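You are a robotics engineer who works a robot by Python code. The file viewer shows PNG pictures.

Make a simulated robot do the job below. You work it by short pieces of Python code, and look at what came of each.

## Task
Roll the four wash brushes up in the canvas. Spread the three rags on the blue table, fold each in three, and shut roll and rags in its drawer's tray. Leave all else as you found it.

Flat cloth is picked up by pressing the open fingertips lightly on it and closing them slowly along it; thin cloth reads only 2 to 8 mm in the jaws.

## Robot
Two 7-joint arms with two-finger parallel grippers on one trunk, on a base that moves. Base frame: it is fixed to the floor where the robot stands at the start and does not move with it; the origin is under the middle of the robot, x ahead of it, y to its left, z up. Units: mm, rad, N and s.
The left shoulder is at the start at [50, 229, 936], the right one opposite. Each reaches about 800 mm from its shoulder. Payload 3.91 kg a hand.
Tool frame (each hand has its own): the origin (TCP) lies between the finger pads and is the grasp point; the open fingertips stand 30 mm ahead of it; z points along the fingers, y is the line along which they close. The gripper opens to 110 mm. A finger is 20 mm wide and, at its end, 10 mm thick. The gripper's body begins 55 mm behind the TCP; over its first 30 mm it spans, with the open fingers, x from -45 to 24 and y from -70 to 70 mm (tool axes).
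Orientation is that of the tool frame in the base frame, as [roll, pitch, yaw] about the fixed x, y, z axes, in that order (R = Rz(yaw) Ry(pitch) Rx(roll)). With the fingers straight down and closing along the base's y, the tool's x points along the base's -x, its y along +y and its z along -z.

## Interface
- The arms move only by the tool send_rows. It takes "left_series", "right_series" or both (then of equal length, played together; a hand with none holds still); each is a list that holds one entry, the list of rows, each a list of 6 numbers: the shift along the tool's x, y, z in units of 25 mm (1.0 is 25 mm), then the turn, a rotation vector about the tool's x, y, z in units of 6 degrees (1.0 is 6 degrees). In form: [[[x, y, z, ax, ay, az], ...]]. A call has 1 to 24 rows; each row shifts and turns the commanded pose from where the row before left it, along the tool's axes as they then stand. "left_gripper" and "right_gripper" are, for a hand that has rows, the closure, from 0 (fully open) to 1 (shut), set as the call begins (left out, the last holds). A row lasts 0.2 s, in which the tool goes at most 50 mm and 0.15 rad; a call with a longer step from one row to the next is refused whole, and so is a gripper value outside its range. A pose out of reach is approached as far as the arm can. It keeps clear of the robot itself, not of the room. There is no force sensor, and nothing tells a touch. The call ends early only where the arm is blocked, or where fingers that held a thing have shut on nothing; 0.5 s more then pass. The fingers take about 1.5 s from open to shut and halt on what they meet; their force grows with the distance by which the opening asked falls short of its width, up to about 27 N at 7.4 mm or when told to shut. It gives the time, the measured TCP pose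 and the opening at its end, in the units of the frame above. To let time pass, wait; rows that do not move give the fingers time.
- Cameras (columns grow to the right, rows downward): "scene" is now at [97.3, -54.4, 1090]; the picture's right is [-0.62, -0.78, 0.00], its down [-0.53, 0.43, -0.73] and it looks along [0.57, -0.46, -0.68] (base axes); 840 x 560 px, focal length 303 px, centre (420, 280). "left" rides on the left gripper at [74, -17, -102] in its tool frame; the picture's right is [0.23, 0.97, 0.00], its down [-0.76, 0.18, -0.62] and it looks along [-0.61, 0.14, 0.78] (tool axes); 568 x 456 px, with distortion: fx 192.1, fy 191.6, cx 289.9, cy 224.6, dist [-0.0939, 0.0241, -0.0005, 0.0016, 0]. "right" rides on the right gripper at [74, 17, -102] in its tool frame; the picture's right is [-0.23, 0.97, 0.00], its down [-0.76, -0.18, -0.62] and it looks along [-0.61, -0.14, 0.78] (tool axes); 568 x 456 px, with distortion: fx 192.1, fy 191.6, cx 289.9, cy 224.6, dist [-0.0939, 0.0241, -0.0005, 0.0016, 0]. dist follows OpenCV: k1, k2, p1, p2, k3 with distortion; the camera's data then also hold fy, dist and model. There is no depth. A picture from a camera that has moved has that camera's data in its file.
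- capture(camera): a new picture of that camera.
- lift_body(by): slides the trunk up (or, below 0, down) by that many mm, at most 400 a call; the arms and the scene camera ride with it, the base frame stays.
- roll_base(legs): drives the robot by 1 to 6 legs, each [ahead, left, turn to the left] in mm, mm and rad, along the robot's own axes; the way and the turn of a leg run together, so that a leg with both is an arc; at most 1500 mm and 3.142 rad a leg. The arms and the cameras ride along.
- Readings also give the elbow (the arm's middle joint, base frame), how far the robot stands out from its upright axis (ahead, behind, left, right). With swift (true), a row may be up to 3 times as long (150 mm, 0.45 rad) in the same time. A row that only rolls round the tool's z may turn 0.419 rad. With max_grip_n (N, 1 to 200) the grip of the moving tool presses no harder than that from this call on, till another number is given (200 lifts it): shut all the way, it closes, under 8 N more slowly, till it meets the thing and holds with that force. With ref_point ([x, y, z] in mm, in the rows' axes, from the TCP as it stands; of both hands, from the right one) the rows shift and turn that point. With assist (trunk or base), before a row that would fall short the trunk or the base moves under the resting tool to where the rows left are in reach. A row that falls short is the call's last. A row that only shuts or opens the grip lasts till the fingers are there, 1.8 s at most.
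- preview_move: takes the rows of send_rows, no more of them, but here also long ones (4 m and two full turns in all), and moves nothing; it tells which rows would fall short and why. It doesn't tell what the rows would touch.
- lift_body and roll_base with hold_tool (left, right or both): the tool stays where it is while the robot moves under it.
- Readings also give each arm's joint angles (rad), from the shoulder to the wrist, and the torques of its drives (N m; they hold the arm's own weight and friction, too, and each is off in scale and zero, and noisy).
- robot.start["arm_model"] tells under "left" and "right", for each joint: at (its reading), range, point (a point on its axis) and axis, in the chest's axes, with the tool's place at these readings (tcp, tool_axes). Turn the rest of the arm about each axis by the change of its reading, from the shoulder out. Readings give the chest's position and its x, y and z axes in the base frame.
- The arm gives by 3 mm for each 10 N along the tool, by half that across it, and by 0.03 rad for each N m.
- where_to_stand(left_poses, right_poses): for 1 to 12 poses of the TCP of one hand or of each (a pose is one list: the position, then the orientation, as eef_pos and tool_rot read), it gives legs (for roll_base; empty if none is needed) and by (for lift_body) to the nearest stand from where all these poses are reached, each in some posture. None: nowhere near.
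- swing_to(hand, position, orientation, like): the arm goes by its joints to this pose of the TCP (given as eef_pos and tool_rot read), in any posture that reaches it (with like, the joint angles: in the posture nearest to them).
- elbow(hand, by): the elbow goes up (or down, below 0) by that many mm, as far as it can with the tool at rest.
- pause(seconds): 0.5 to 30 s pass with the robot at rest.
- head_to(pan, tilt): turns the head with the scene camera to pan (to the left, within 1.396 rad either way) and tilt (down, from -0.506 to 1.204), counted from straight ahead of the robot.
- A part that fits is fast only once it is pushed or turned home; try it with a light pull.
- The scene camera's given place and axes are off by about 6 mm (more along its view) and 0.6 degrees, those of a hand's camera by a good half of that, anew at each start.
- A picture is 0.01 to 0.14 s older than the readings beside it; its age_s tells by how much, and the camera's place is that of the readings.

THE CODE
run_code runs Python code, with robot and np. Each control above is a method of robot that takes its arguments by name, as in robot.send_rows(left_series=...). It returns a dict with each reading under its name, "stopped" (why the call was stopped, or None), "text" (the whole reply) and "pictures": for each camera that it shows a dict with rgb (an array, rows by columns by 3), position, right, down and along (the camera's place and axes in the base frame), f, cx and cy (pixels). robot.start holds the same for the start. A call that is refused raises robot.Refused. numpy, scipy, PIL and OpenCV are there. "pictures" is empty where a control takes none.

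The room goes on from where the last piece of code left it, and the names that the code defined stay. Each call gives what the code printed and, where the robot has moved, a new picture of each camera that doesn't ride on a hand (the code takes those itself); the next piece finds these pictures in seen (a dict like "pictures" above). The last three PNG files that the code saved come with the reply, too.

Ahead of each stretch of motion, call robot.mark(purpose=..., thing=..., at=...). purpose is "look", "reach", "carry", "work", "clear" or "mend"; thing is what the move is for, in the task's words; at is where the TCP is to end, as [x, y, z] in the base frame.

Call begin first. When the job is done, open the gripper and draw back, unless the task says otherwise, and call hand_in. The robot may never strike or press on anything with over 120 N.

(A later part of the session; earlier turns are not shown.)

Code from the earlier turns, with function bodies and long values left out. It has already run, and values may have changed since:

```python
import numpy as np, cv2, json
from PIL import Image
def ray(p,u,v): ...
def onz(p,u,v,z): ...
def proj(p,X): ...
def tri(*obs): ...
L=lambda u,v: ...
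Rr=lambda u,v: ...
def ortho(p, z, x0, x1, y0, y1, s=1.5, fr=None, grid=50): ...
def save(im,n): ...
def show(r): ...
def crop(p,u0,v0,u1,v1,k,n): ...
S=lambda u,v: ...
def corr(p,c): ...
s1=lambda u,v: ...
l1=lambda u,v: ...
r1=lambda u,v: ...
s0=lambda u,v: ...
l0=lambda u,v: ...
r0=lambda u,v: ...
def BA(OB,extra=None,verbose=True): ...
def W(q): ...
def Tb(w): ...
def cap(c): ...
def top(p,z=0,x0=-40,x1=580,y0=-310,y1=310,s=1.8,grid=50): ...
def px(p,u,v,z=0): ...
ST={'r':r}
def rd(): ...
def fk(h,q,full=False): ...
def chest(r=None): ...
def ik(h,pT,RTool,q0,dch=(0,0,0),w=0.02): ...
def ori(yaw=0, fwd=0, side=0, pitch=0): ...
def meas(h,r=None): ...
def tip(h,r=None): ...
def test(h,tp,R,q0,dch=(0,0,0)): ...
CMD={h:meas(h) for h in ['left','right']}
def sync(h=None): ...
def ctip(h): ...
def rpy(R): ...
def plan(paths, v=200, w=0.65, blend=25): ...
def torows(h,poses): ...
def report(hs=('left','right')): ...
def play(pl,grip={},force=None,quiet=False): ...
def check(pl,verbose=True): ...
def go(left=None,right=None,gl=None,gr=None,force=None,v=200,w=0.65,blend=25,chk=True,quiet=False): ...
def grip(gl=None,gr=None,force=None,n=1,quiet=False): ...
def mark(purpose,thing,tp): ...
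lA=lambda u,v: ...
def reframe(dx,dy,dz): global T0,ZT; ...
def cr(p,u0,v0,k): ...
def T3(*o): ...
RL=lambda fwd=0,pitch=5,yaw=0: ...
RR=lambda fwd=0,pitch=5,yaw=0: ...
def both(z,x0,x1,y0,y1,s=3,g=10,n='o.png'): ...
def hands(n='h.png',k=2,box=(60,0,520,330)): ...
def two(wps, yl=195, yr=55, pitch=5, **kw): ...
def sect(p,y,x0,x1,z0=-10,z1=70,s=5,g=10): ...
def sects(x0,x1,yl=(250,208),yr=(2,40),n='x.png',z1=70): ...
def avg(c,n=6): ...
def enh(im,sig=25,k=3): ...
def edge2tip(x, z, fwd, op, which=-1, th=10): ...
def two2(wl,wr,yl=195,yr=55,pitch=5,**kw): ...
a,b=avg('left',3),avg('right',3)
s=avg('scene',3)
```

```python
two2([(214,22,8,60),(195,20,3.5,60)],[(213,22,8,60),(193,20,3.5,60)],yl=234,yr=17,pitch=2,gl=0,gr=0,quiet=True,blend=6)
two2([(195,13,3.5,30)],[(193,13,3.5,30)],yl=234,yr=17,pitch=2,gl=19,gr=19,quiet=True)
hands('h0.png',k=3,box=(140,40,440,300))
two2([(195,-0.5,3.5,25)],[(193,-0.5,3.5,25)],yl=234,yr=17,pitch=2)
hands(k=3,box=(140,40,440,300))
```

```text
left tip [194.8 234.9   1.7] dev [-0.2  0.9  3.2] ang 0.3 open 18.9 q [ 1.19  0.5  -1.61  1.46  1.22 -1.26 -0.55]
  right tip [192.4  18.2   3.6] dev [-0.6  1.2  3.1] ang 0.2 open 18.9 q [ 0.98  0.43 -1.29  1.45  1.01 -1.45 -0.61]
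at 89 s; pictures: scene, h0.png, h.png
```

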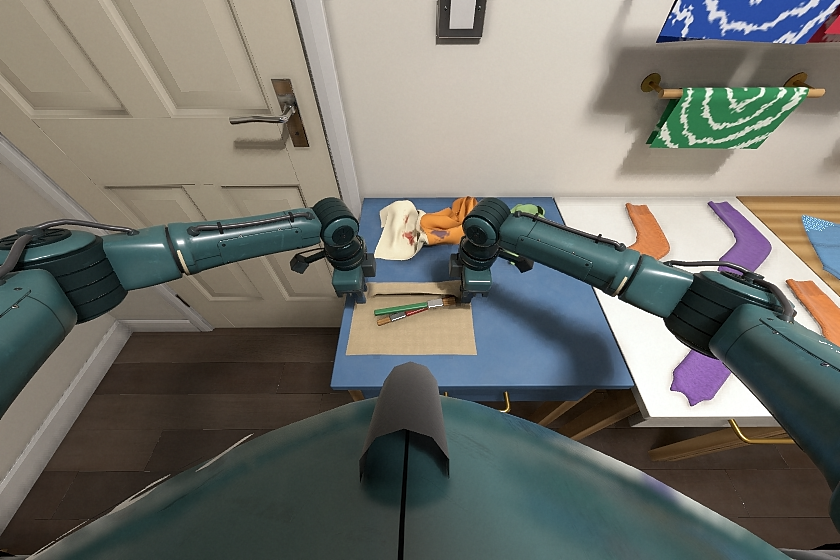

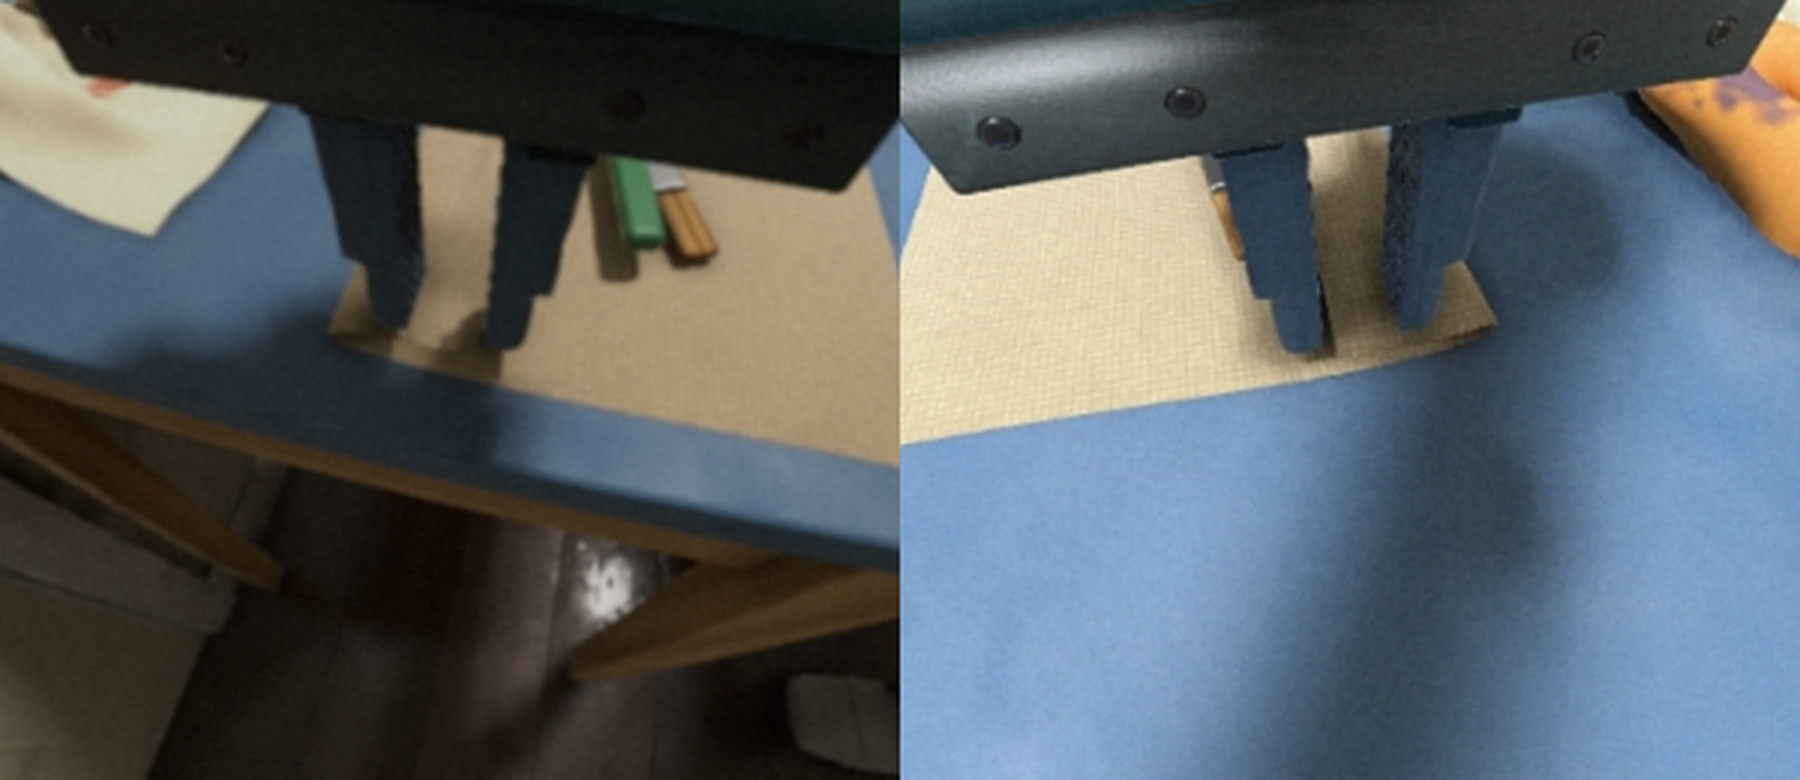

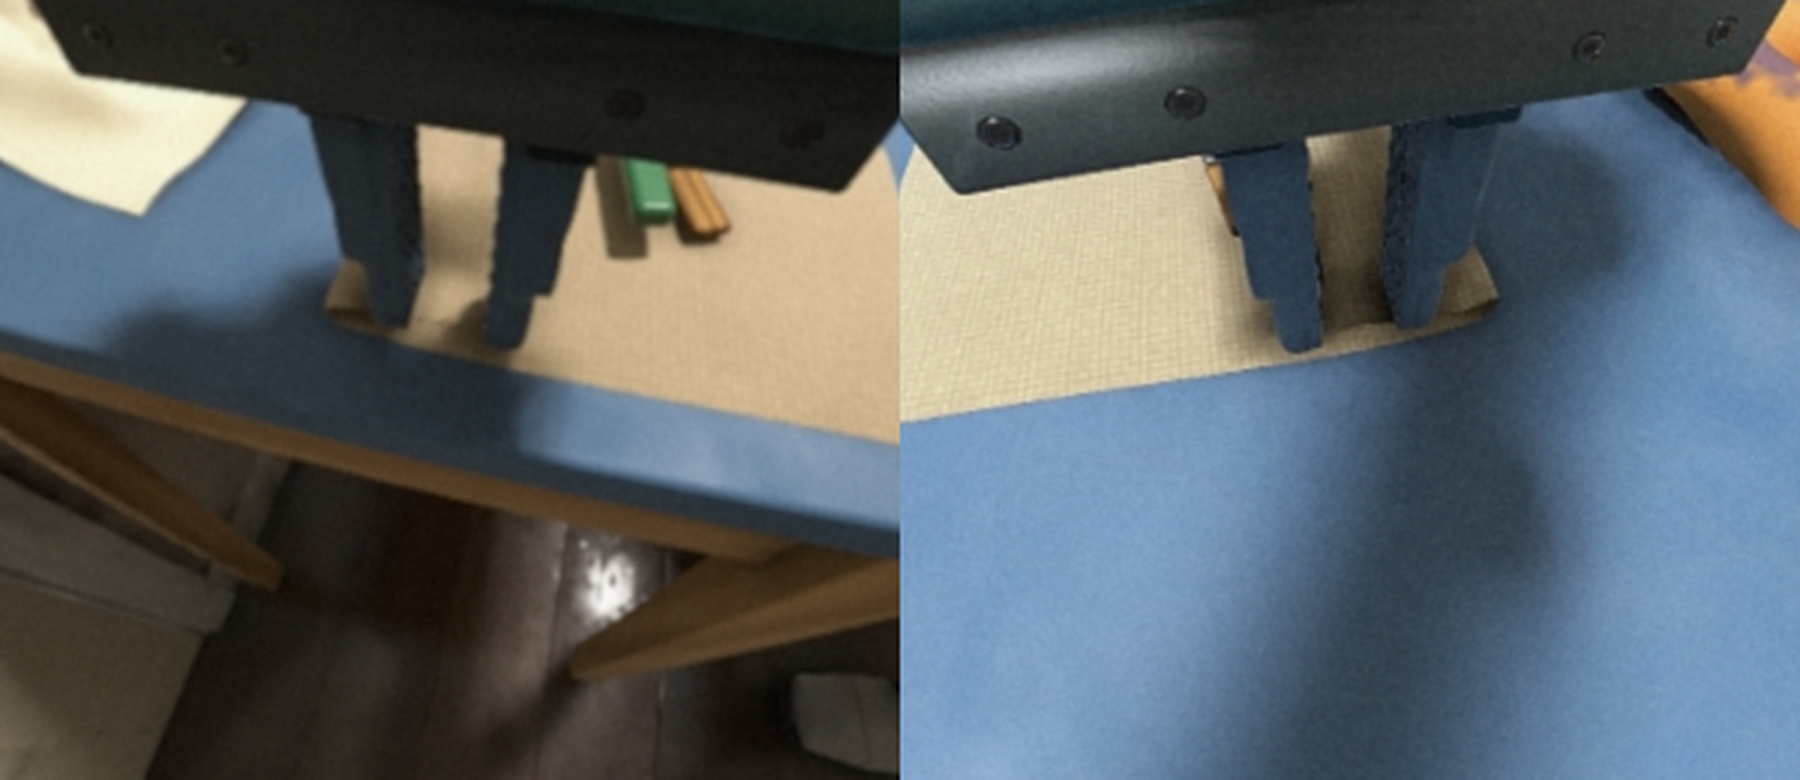

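```python
two2([(203,-0.5,2.0,20)],[(201,-0.5,2.0,20)],yl=234,yr=17,pitch=2,gl=48,gr=48,force=30)
hands(k=3,box=(140,40,440,300))
s=avg('scene',3);crop(s,330,260,500,380,8,'s.png')
```

```text
left tip [202.1 234.6   1.2] dev [-0.9  0.6  2.7] ang 0.4 open 48.1 q [ 1.19  0.47 -1.6   1.39  1.27 -1.28 -0.61]
  right tip [199.5  18.6   3.3] dev [-1.5  1.6  2.8] ang 0.2 open 48.1 q [ 0.99  0.4  -1.28  1.38  1.04 -1.46 -0.65]
at 90 s; pictures: scene, h.png, s.png
```

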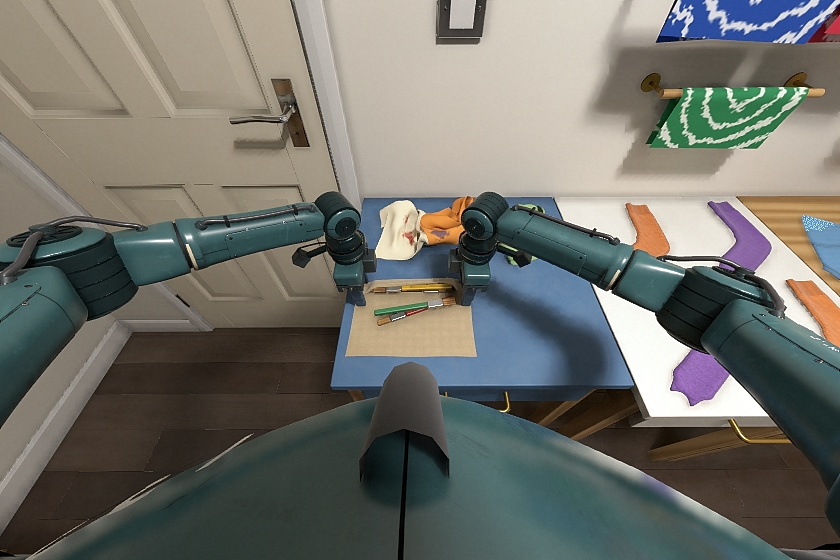

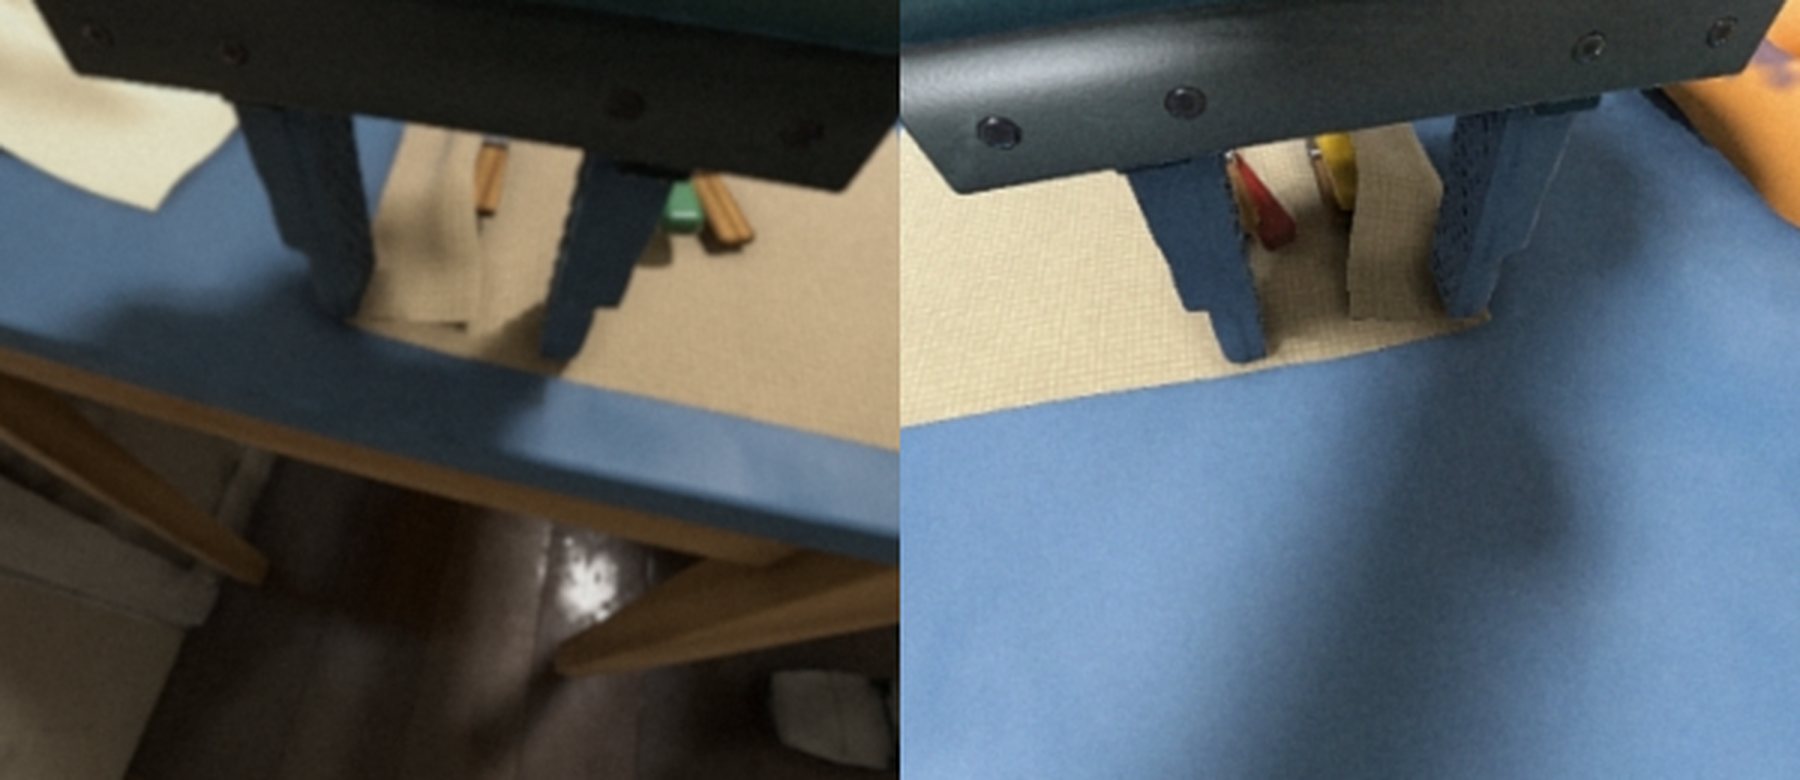

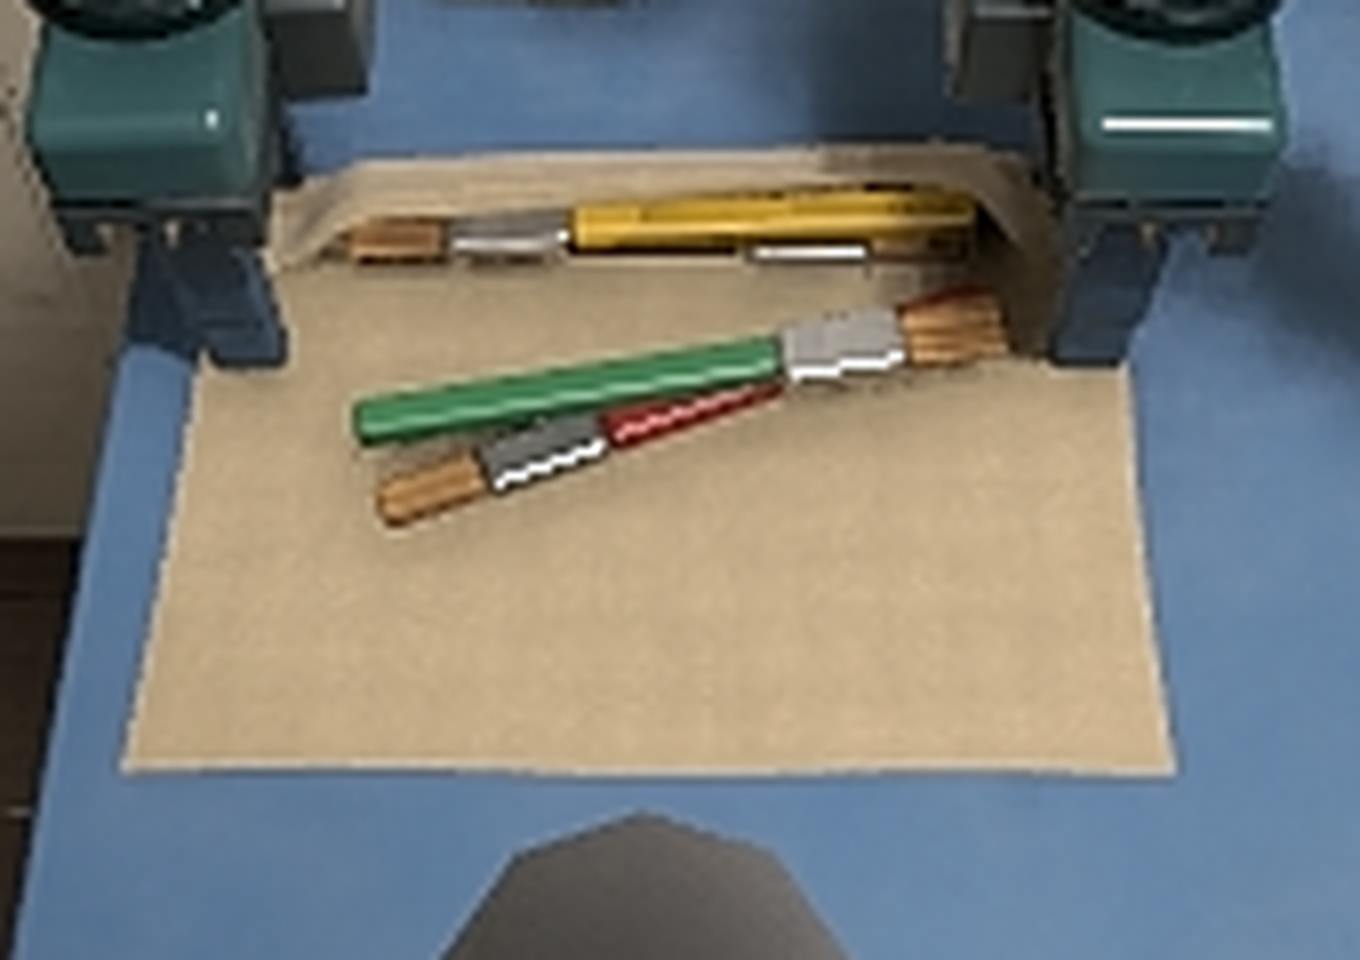

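```python
two2([(209,-1.2,0.7,15)],[(207,-1.2,0.7,15)],yl=234,yr=17,pitch=2,gl=76,gr=76)
hands('h0.png',k=3,box=(140,40,440,300))
two2([(217,-1.6,0.0,15)],[(215,-1.6,0.0,15)],yl=234,yr=17,pitch=2,gl=110,gr=110)
hands(k=3,box=(140,40,440,300))
s=avg('scene',3);crop(s,330,250,500,380,8,'s.png')
```

```text
left tip [207.3 234.5   0.4] dev [-1.7  0.5  2.6] ang 0.3 open 76.2 q [ 1.21  0.45 -1.61  1.34  1.31 -1.28 -0.64]
  right tip [205.6  19.1   2.8] dev [-1.4  2.1  3. ] ang 0.3 open 76.2 q [ 1.    0.38 -1.28  1.33  1.07 -1.47 -0.69]
  left tip [215.5 234.9  -0.1] dev [-1.5  0.9  2.5] ang 0.4 open 109.5 q [ 1.21  0.42 -1.6   1.28  1.32 -1.29 -0.68]
  right tip [212.8  18.8   2.1] dev [-2.2  1.8  2.7] ang 0.4 open 109.9 q [ 1.01  0.35 -1.27  1.27  1.08 -1.47 -0.72]
at 92 s; pictures: scene, h0.png, h.png, s.png
```

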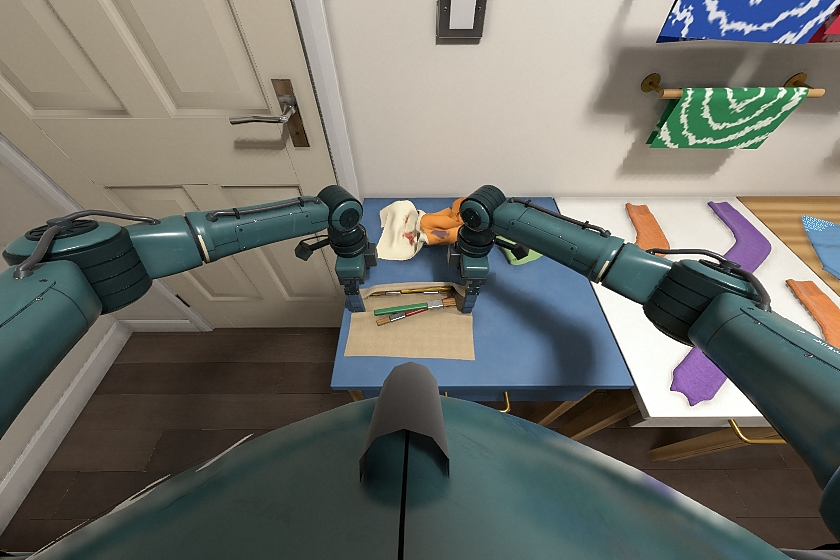

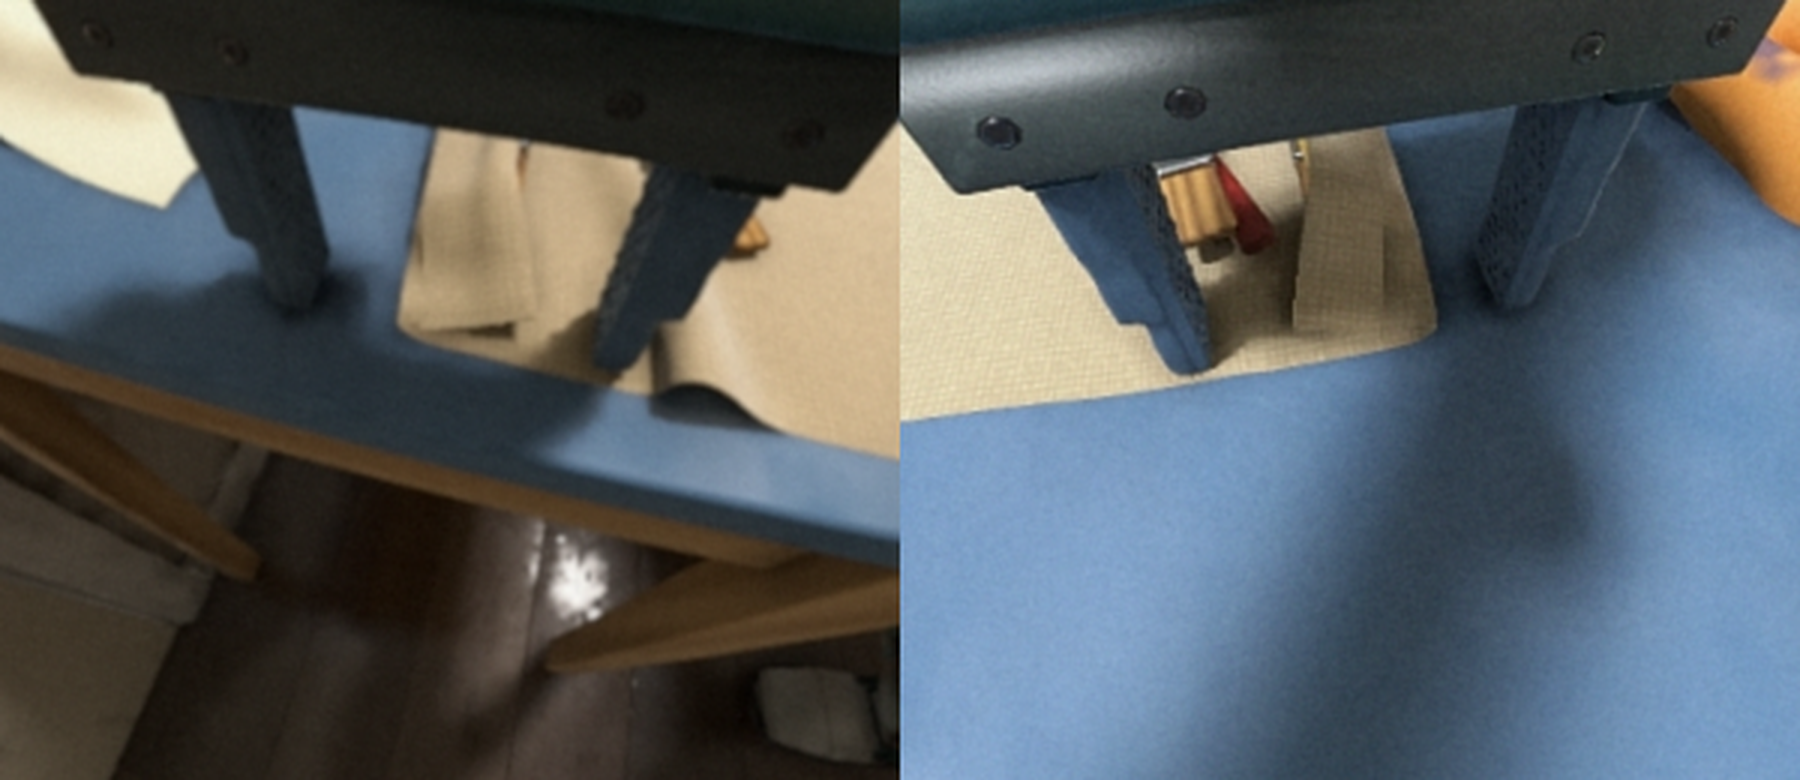

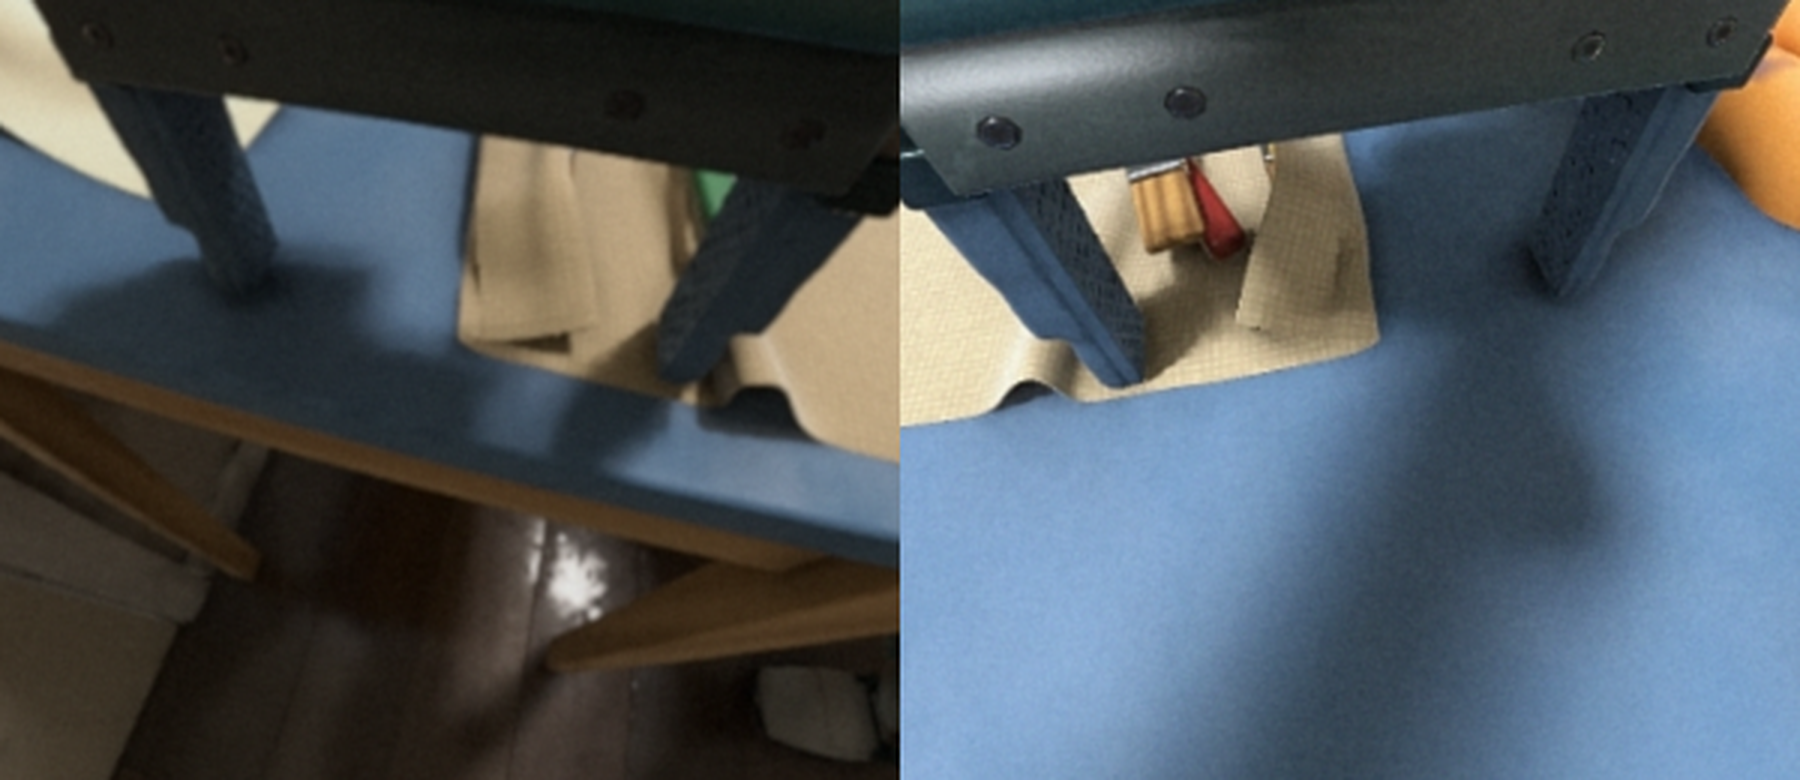

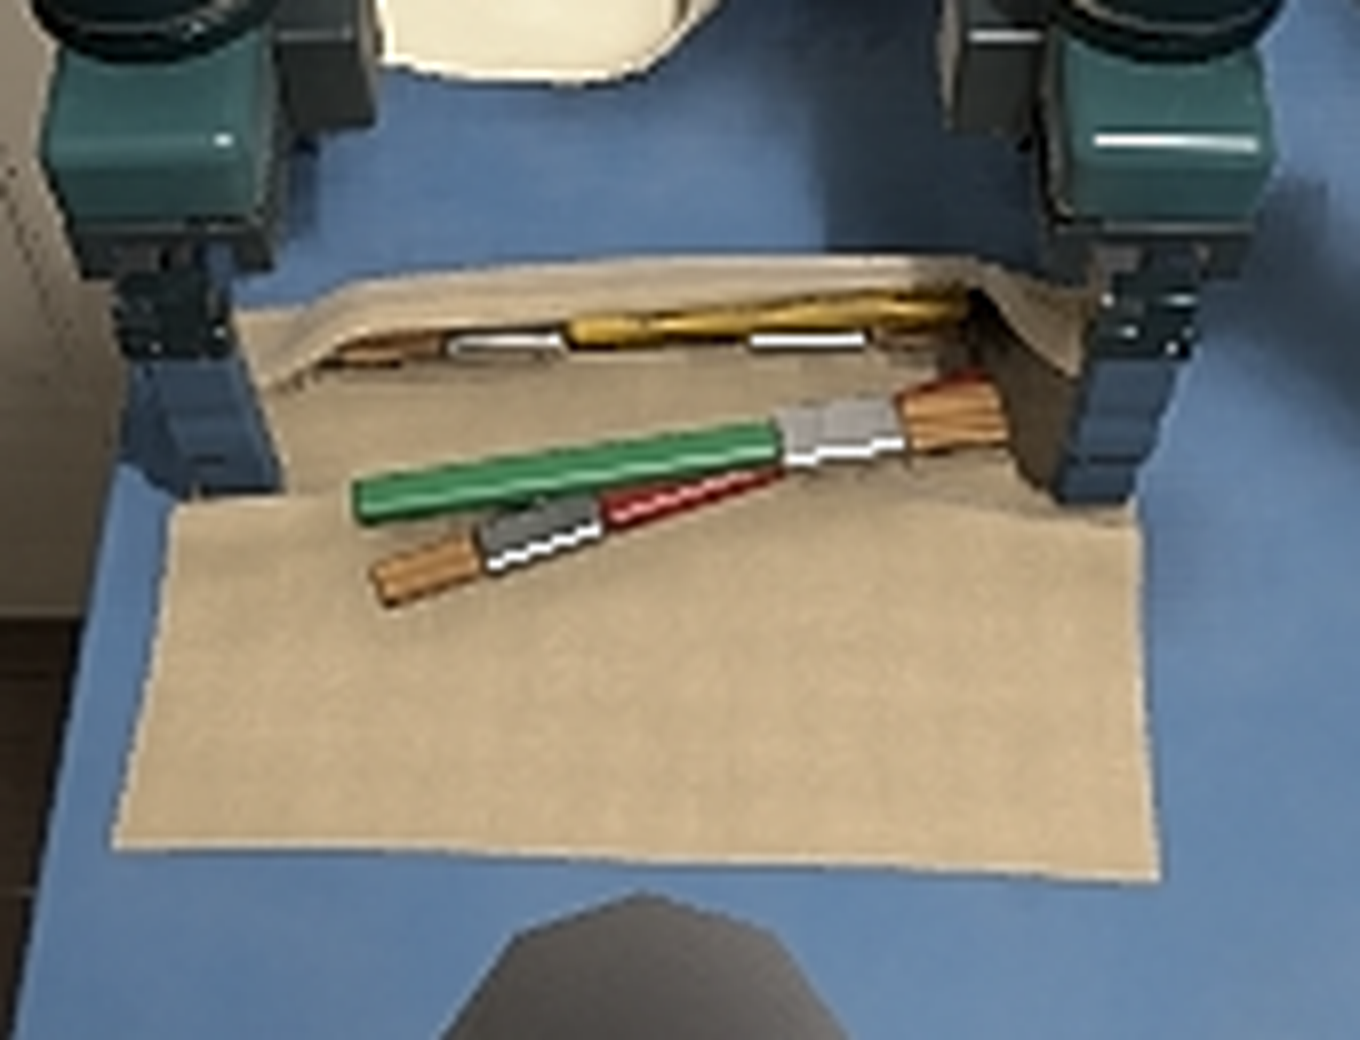

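```python
two([(216,22,0,80),(215,42,3,100)],yl=232,yr=19,pitch=2,quiet=True)
two([(205,42,10,100)],yl=182,yr=68,pitch=10,gl=0,gr=0)
grip(gl=0,gr=0,quiet=True)
a,b=avg('left',3),avg('right',3)
im=np.hstack([a['rgb'][20:300,170:410][::-1,::-1],b['rgb'][20:300,170:410][::-1,::-1]])
Image.fromarray(enh(im,k=1.6)).resize((im.shape[1]*4,im.shape[0]*4),Image.BICUBIC).save('h.png')
s=avg('scene',3);crop(s,330,250,500,380,8,'s.png')
save(np.hstack([top(a,15,130,260,120,280,5,10),top(b,15,130,260,-30,130,5,10)]),'o.png')
```

```text
left tip [204.3 182.6  40.4] dev [-0.7  0.6 -0.6] ang 0.2 open 42.2 q [ 1.23  0.49 -1.58  1.56  1.19 -1.17 -0.46]
  right tip [204.2  70.1  43.8] dev [-0.8  2.1  0.8] ang 0.2 open 40.3 q [ 1.    0.41 -1.25  1.54  0.99 -1.37 -0.54]
at 96 s; pictures: scene, h.png, s.png, o.png
```

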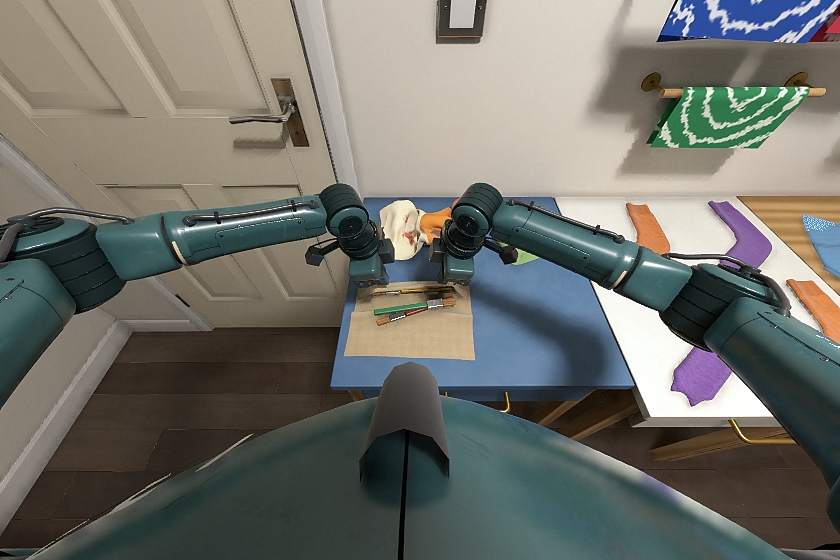

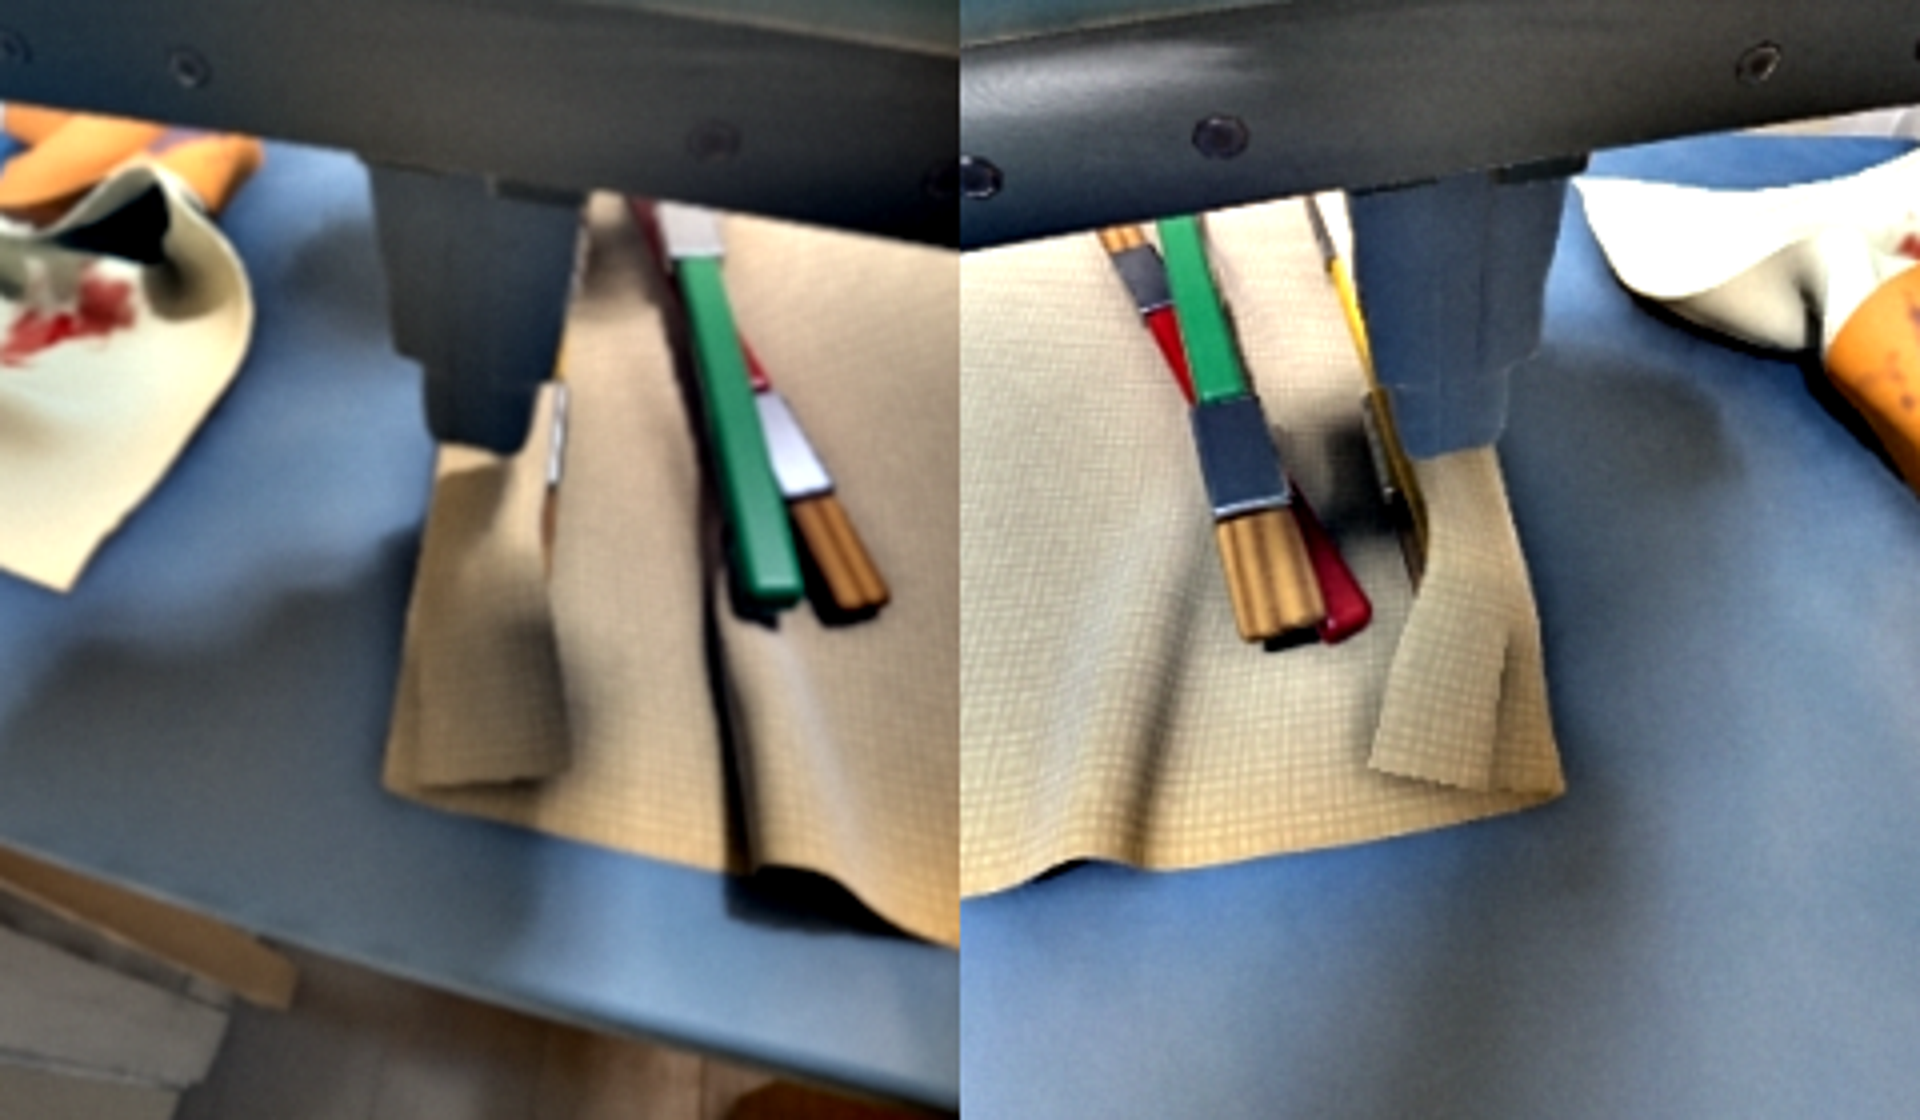

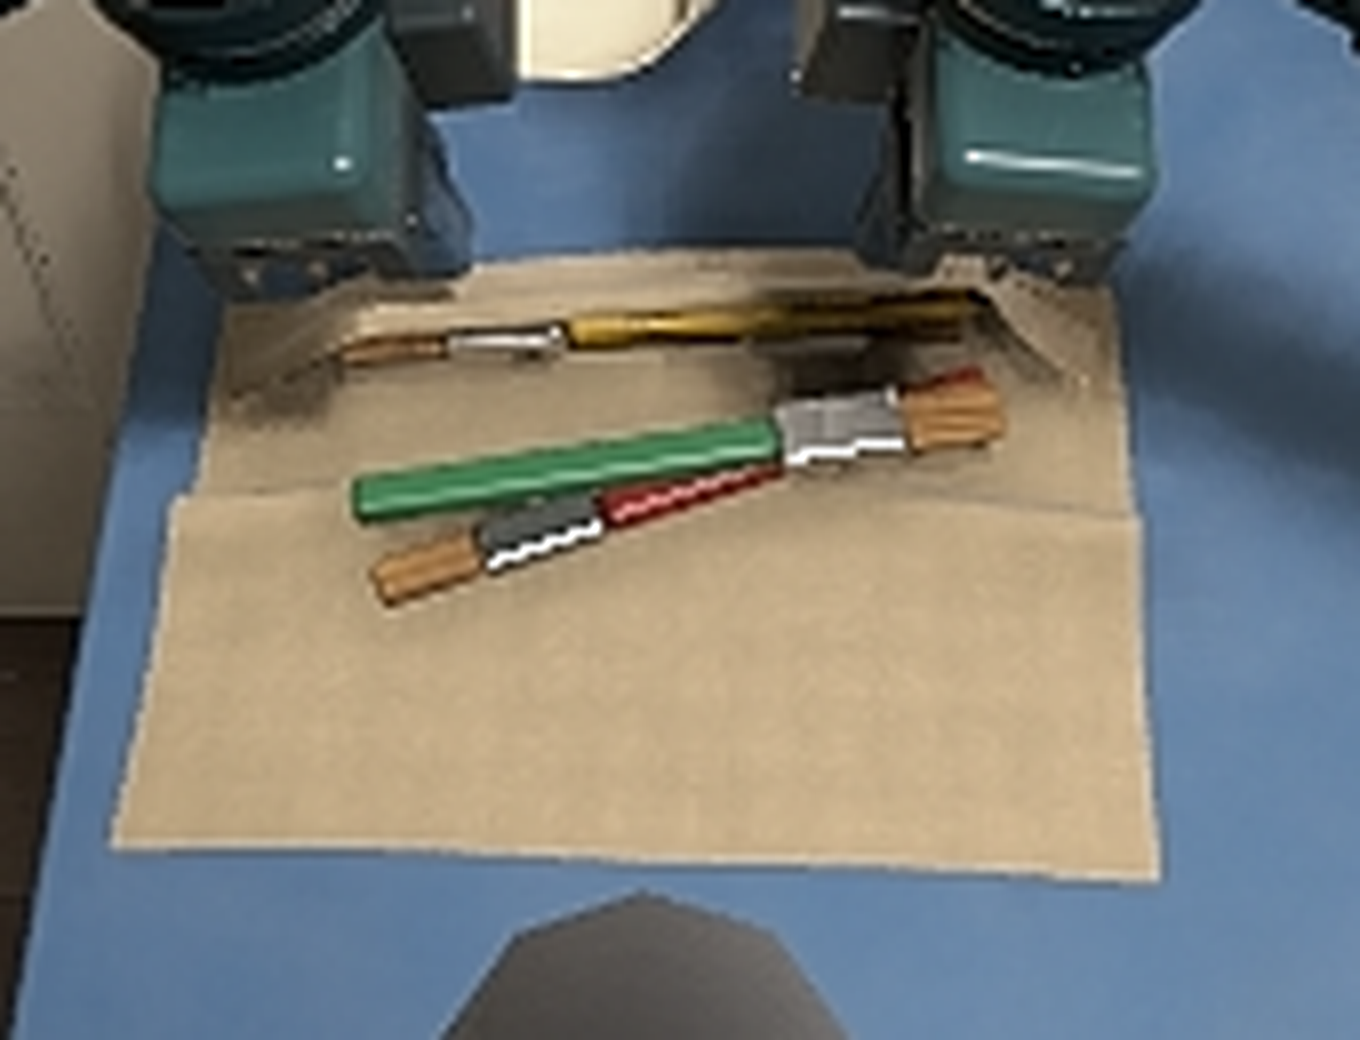

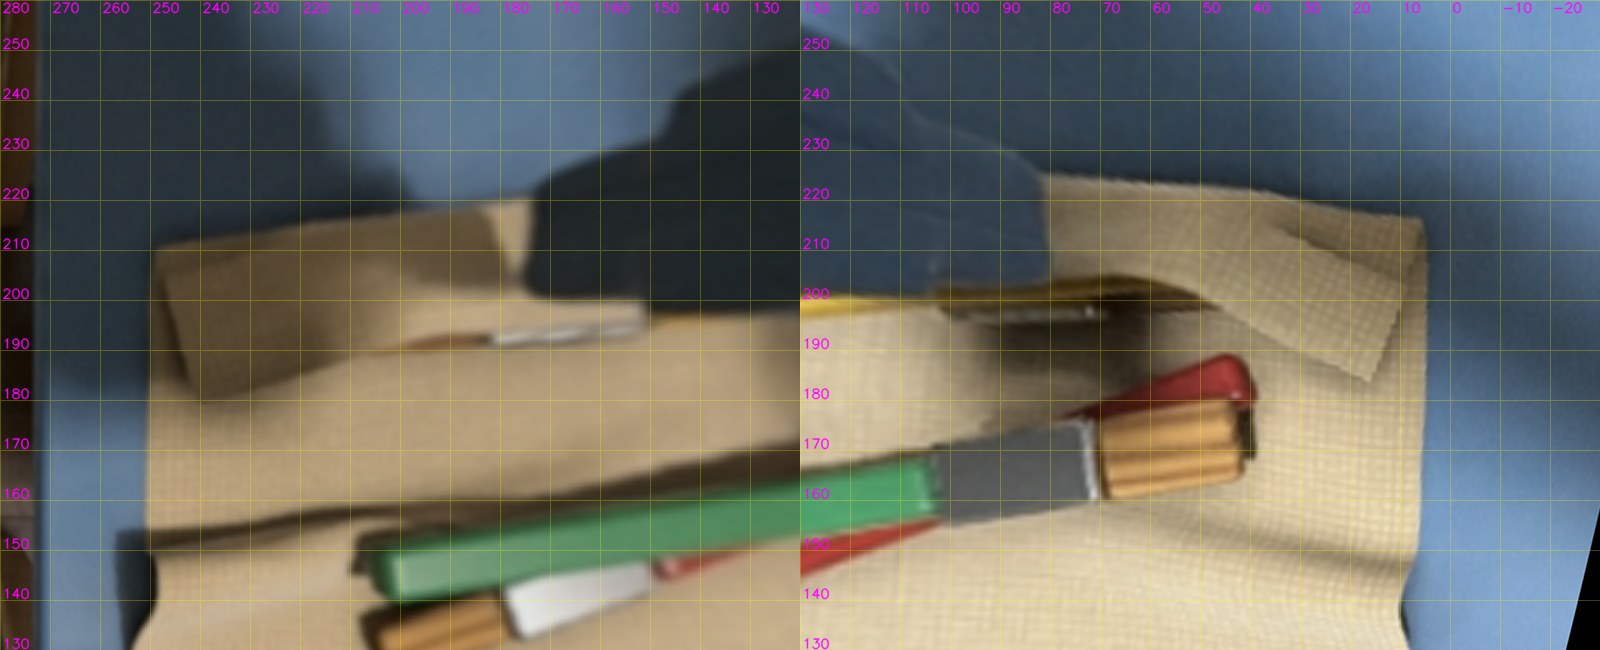

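```python
def pad2tip(x,z,fwd,op,which=-1): return edge2tip(x,z,fwd,op,which,0)
mark('mend','canvas',[280,17,9])
two([pad2tip(171,28,9,70)+(100,)],yl=235,yr=19,pitch=1,gl=70,gr=70,quiet=True)
two([pad2tip(171,3.4,9,70)+(50,),pad2tip(212,3.2,9,70)+(35,)],yl=235,yr=19,pitch=1,blend=0)
hands(k=3,box=(140,40,440,300))
s=avg('scene',3);crop(s,330,250,500,380,8,'s.png')
```

```text
left tip [246.2 235.8   7.5] dev [-0.4  0.8 -0.2] ang 0.2 open 70.3 q [ 1.22  0.44 -1.6   1.32  1.18 -1.21 -0.61]
  right tip [246.   20.4  10.4] dev [-0.6  1.4  0.7] ang 0.2 open 70.3 q [ 1.03  0.36 -1.29  1.3   0.96 -1.39 -0.67]
at 99 s; pictures: scene, h.png, s.png
```

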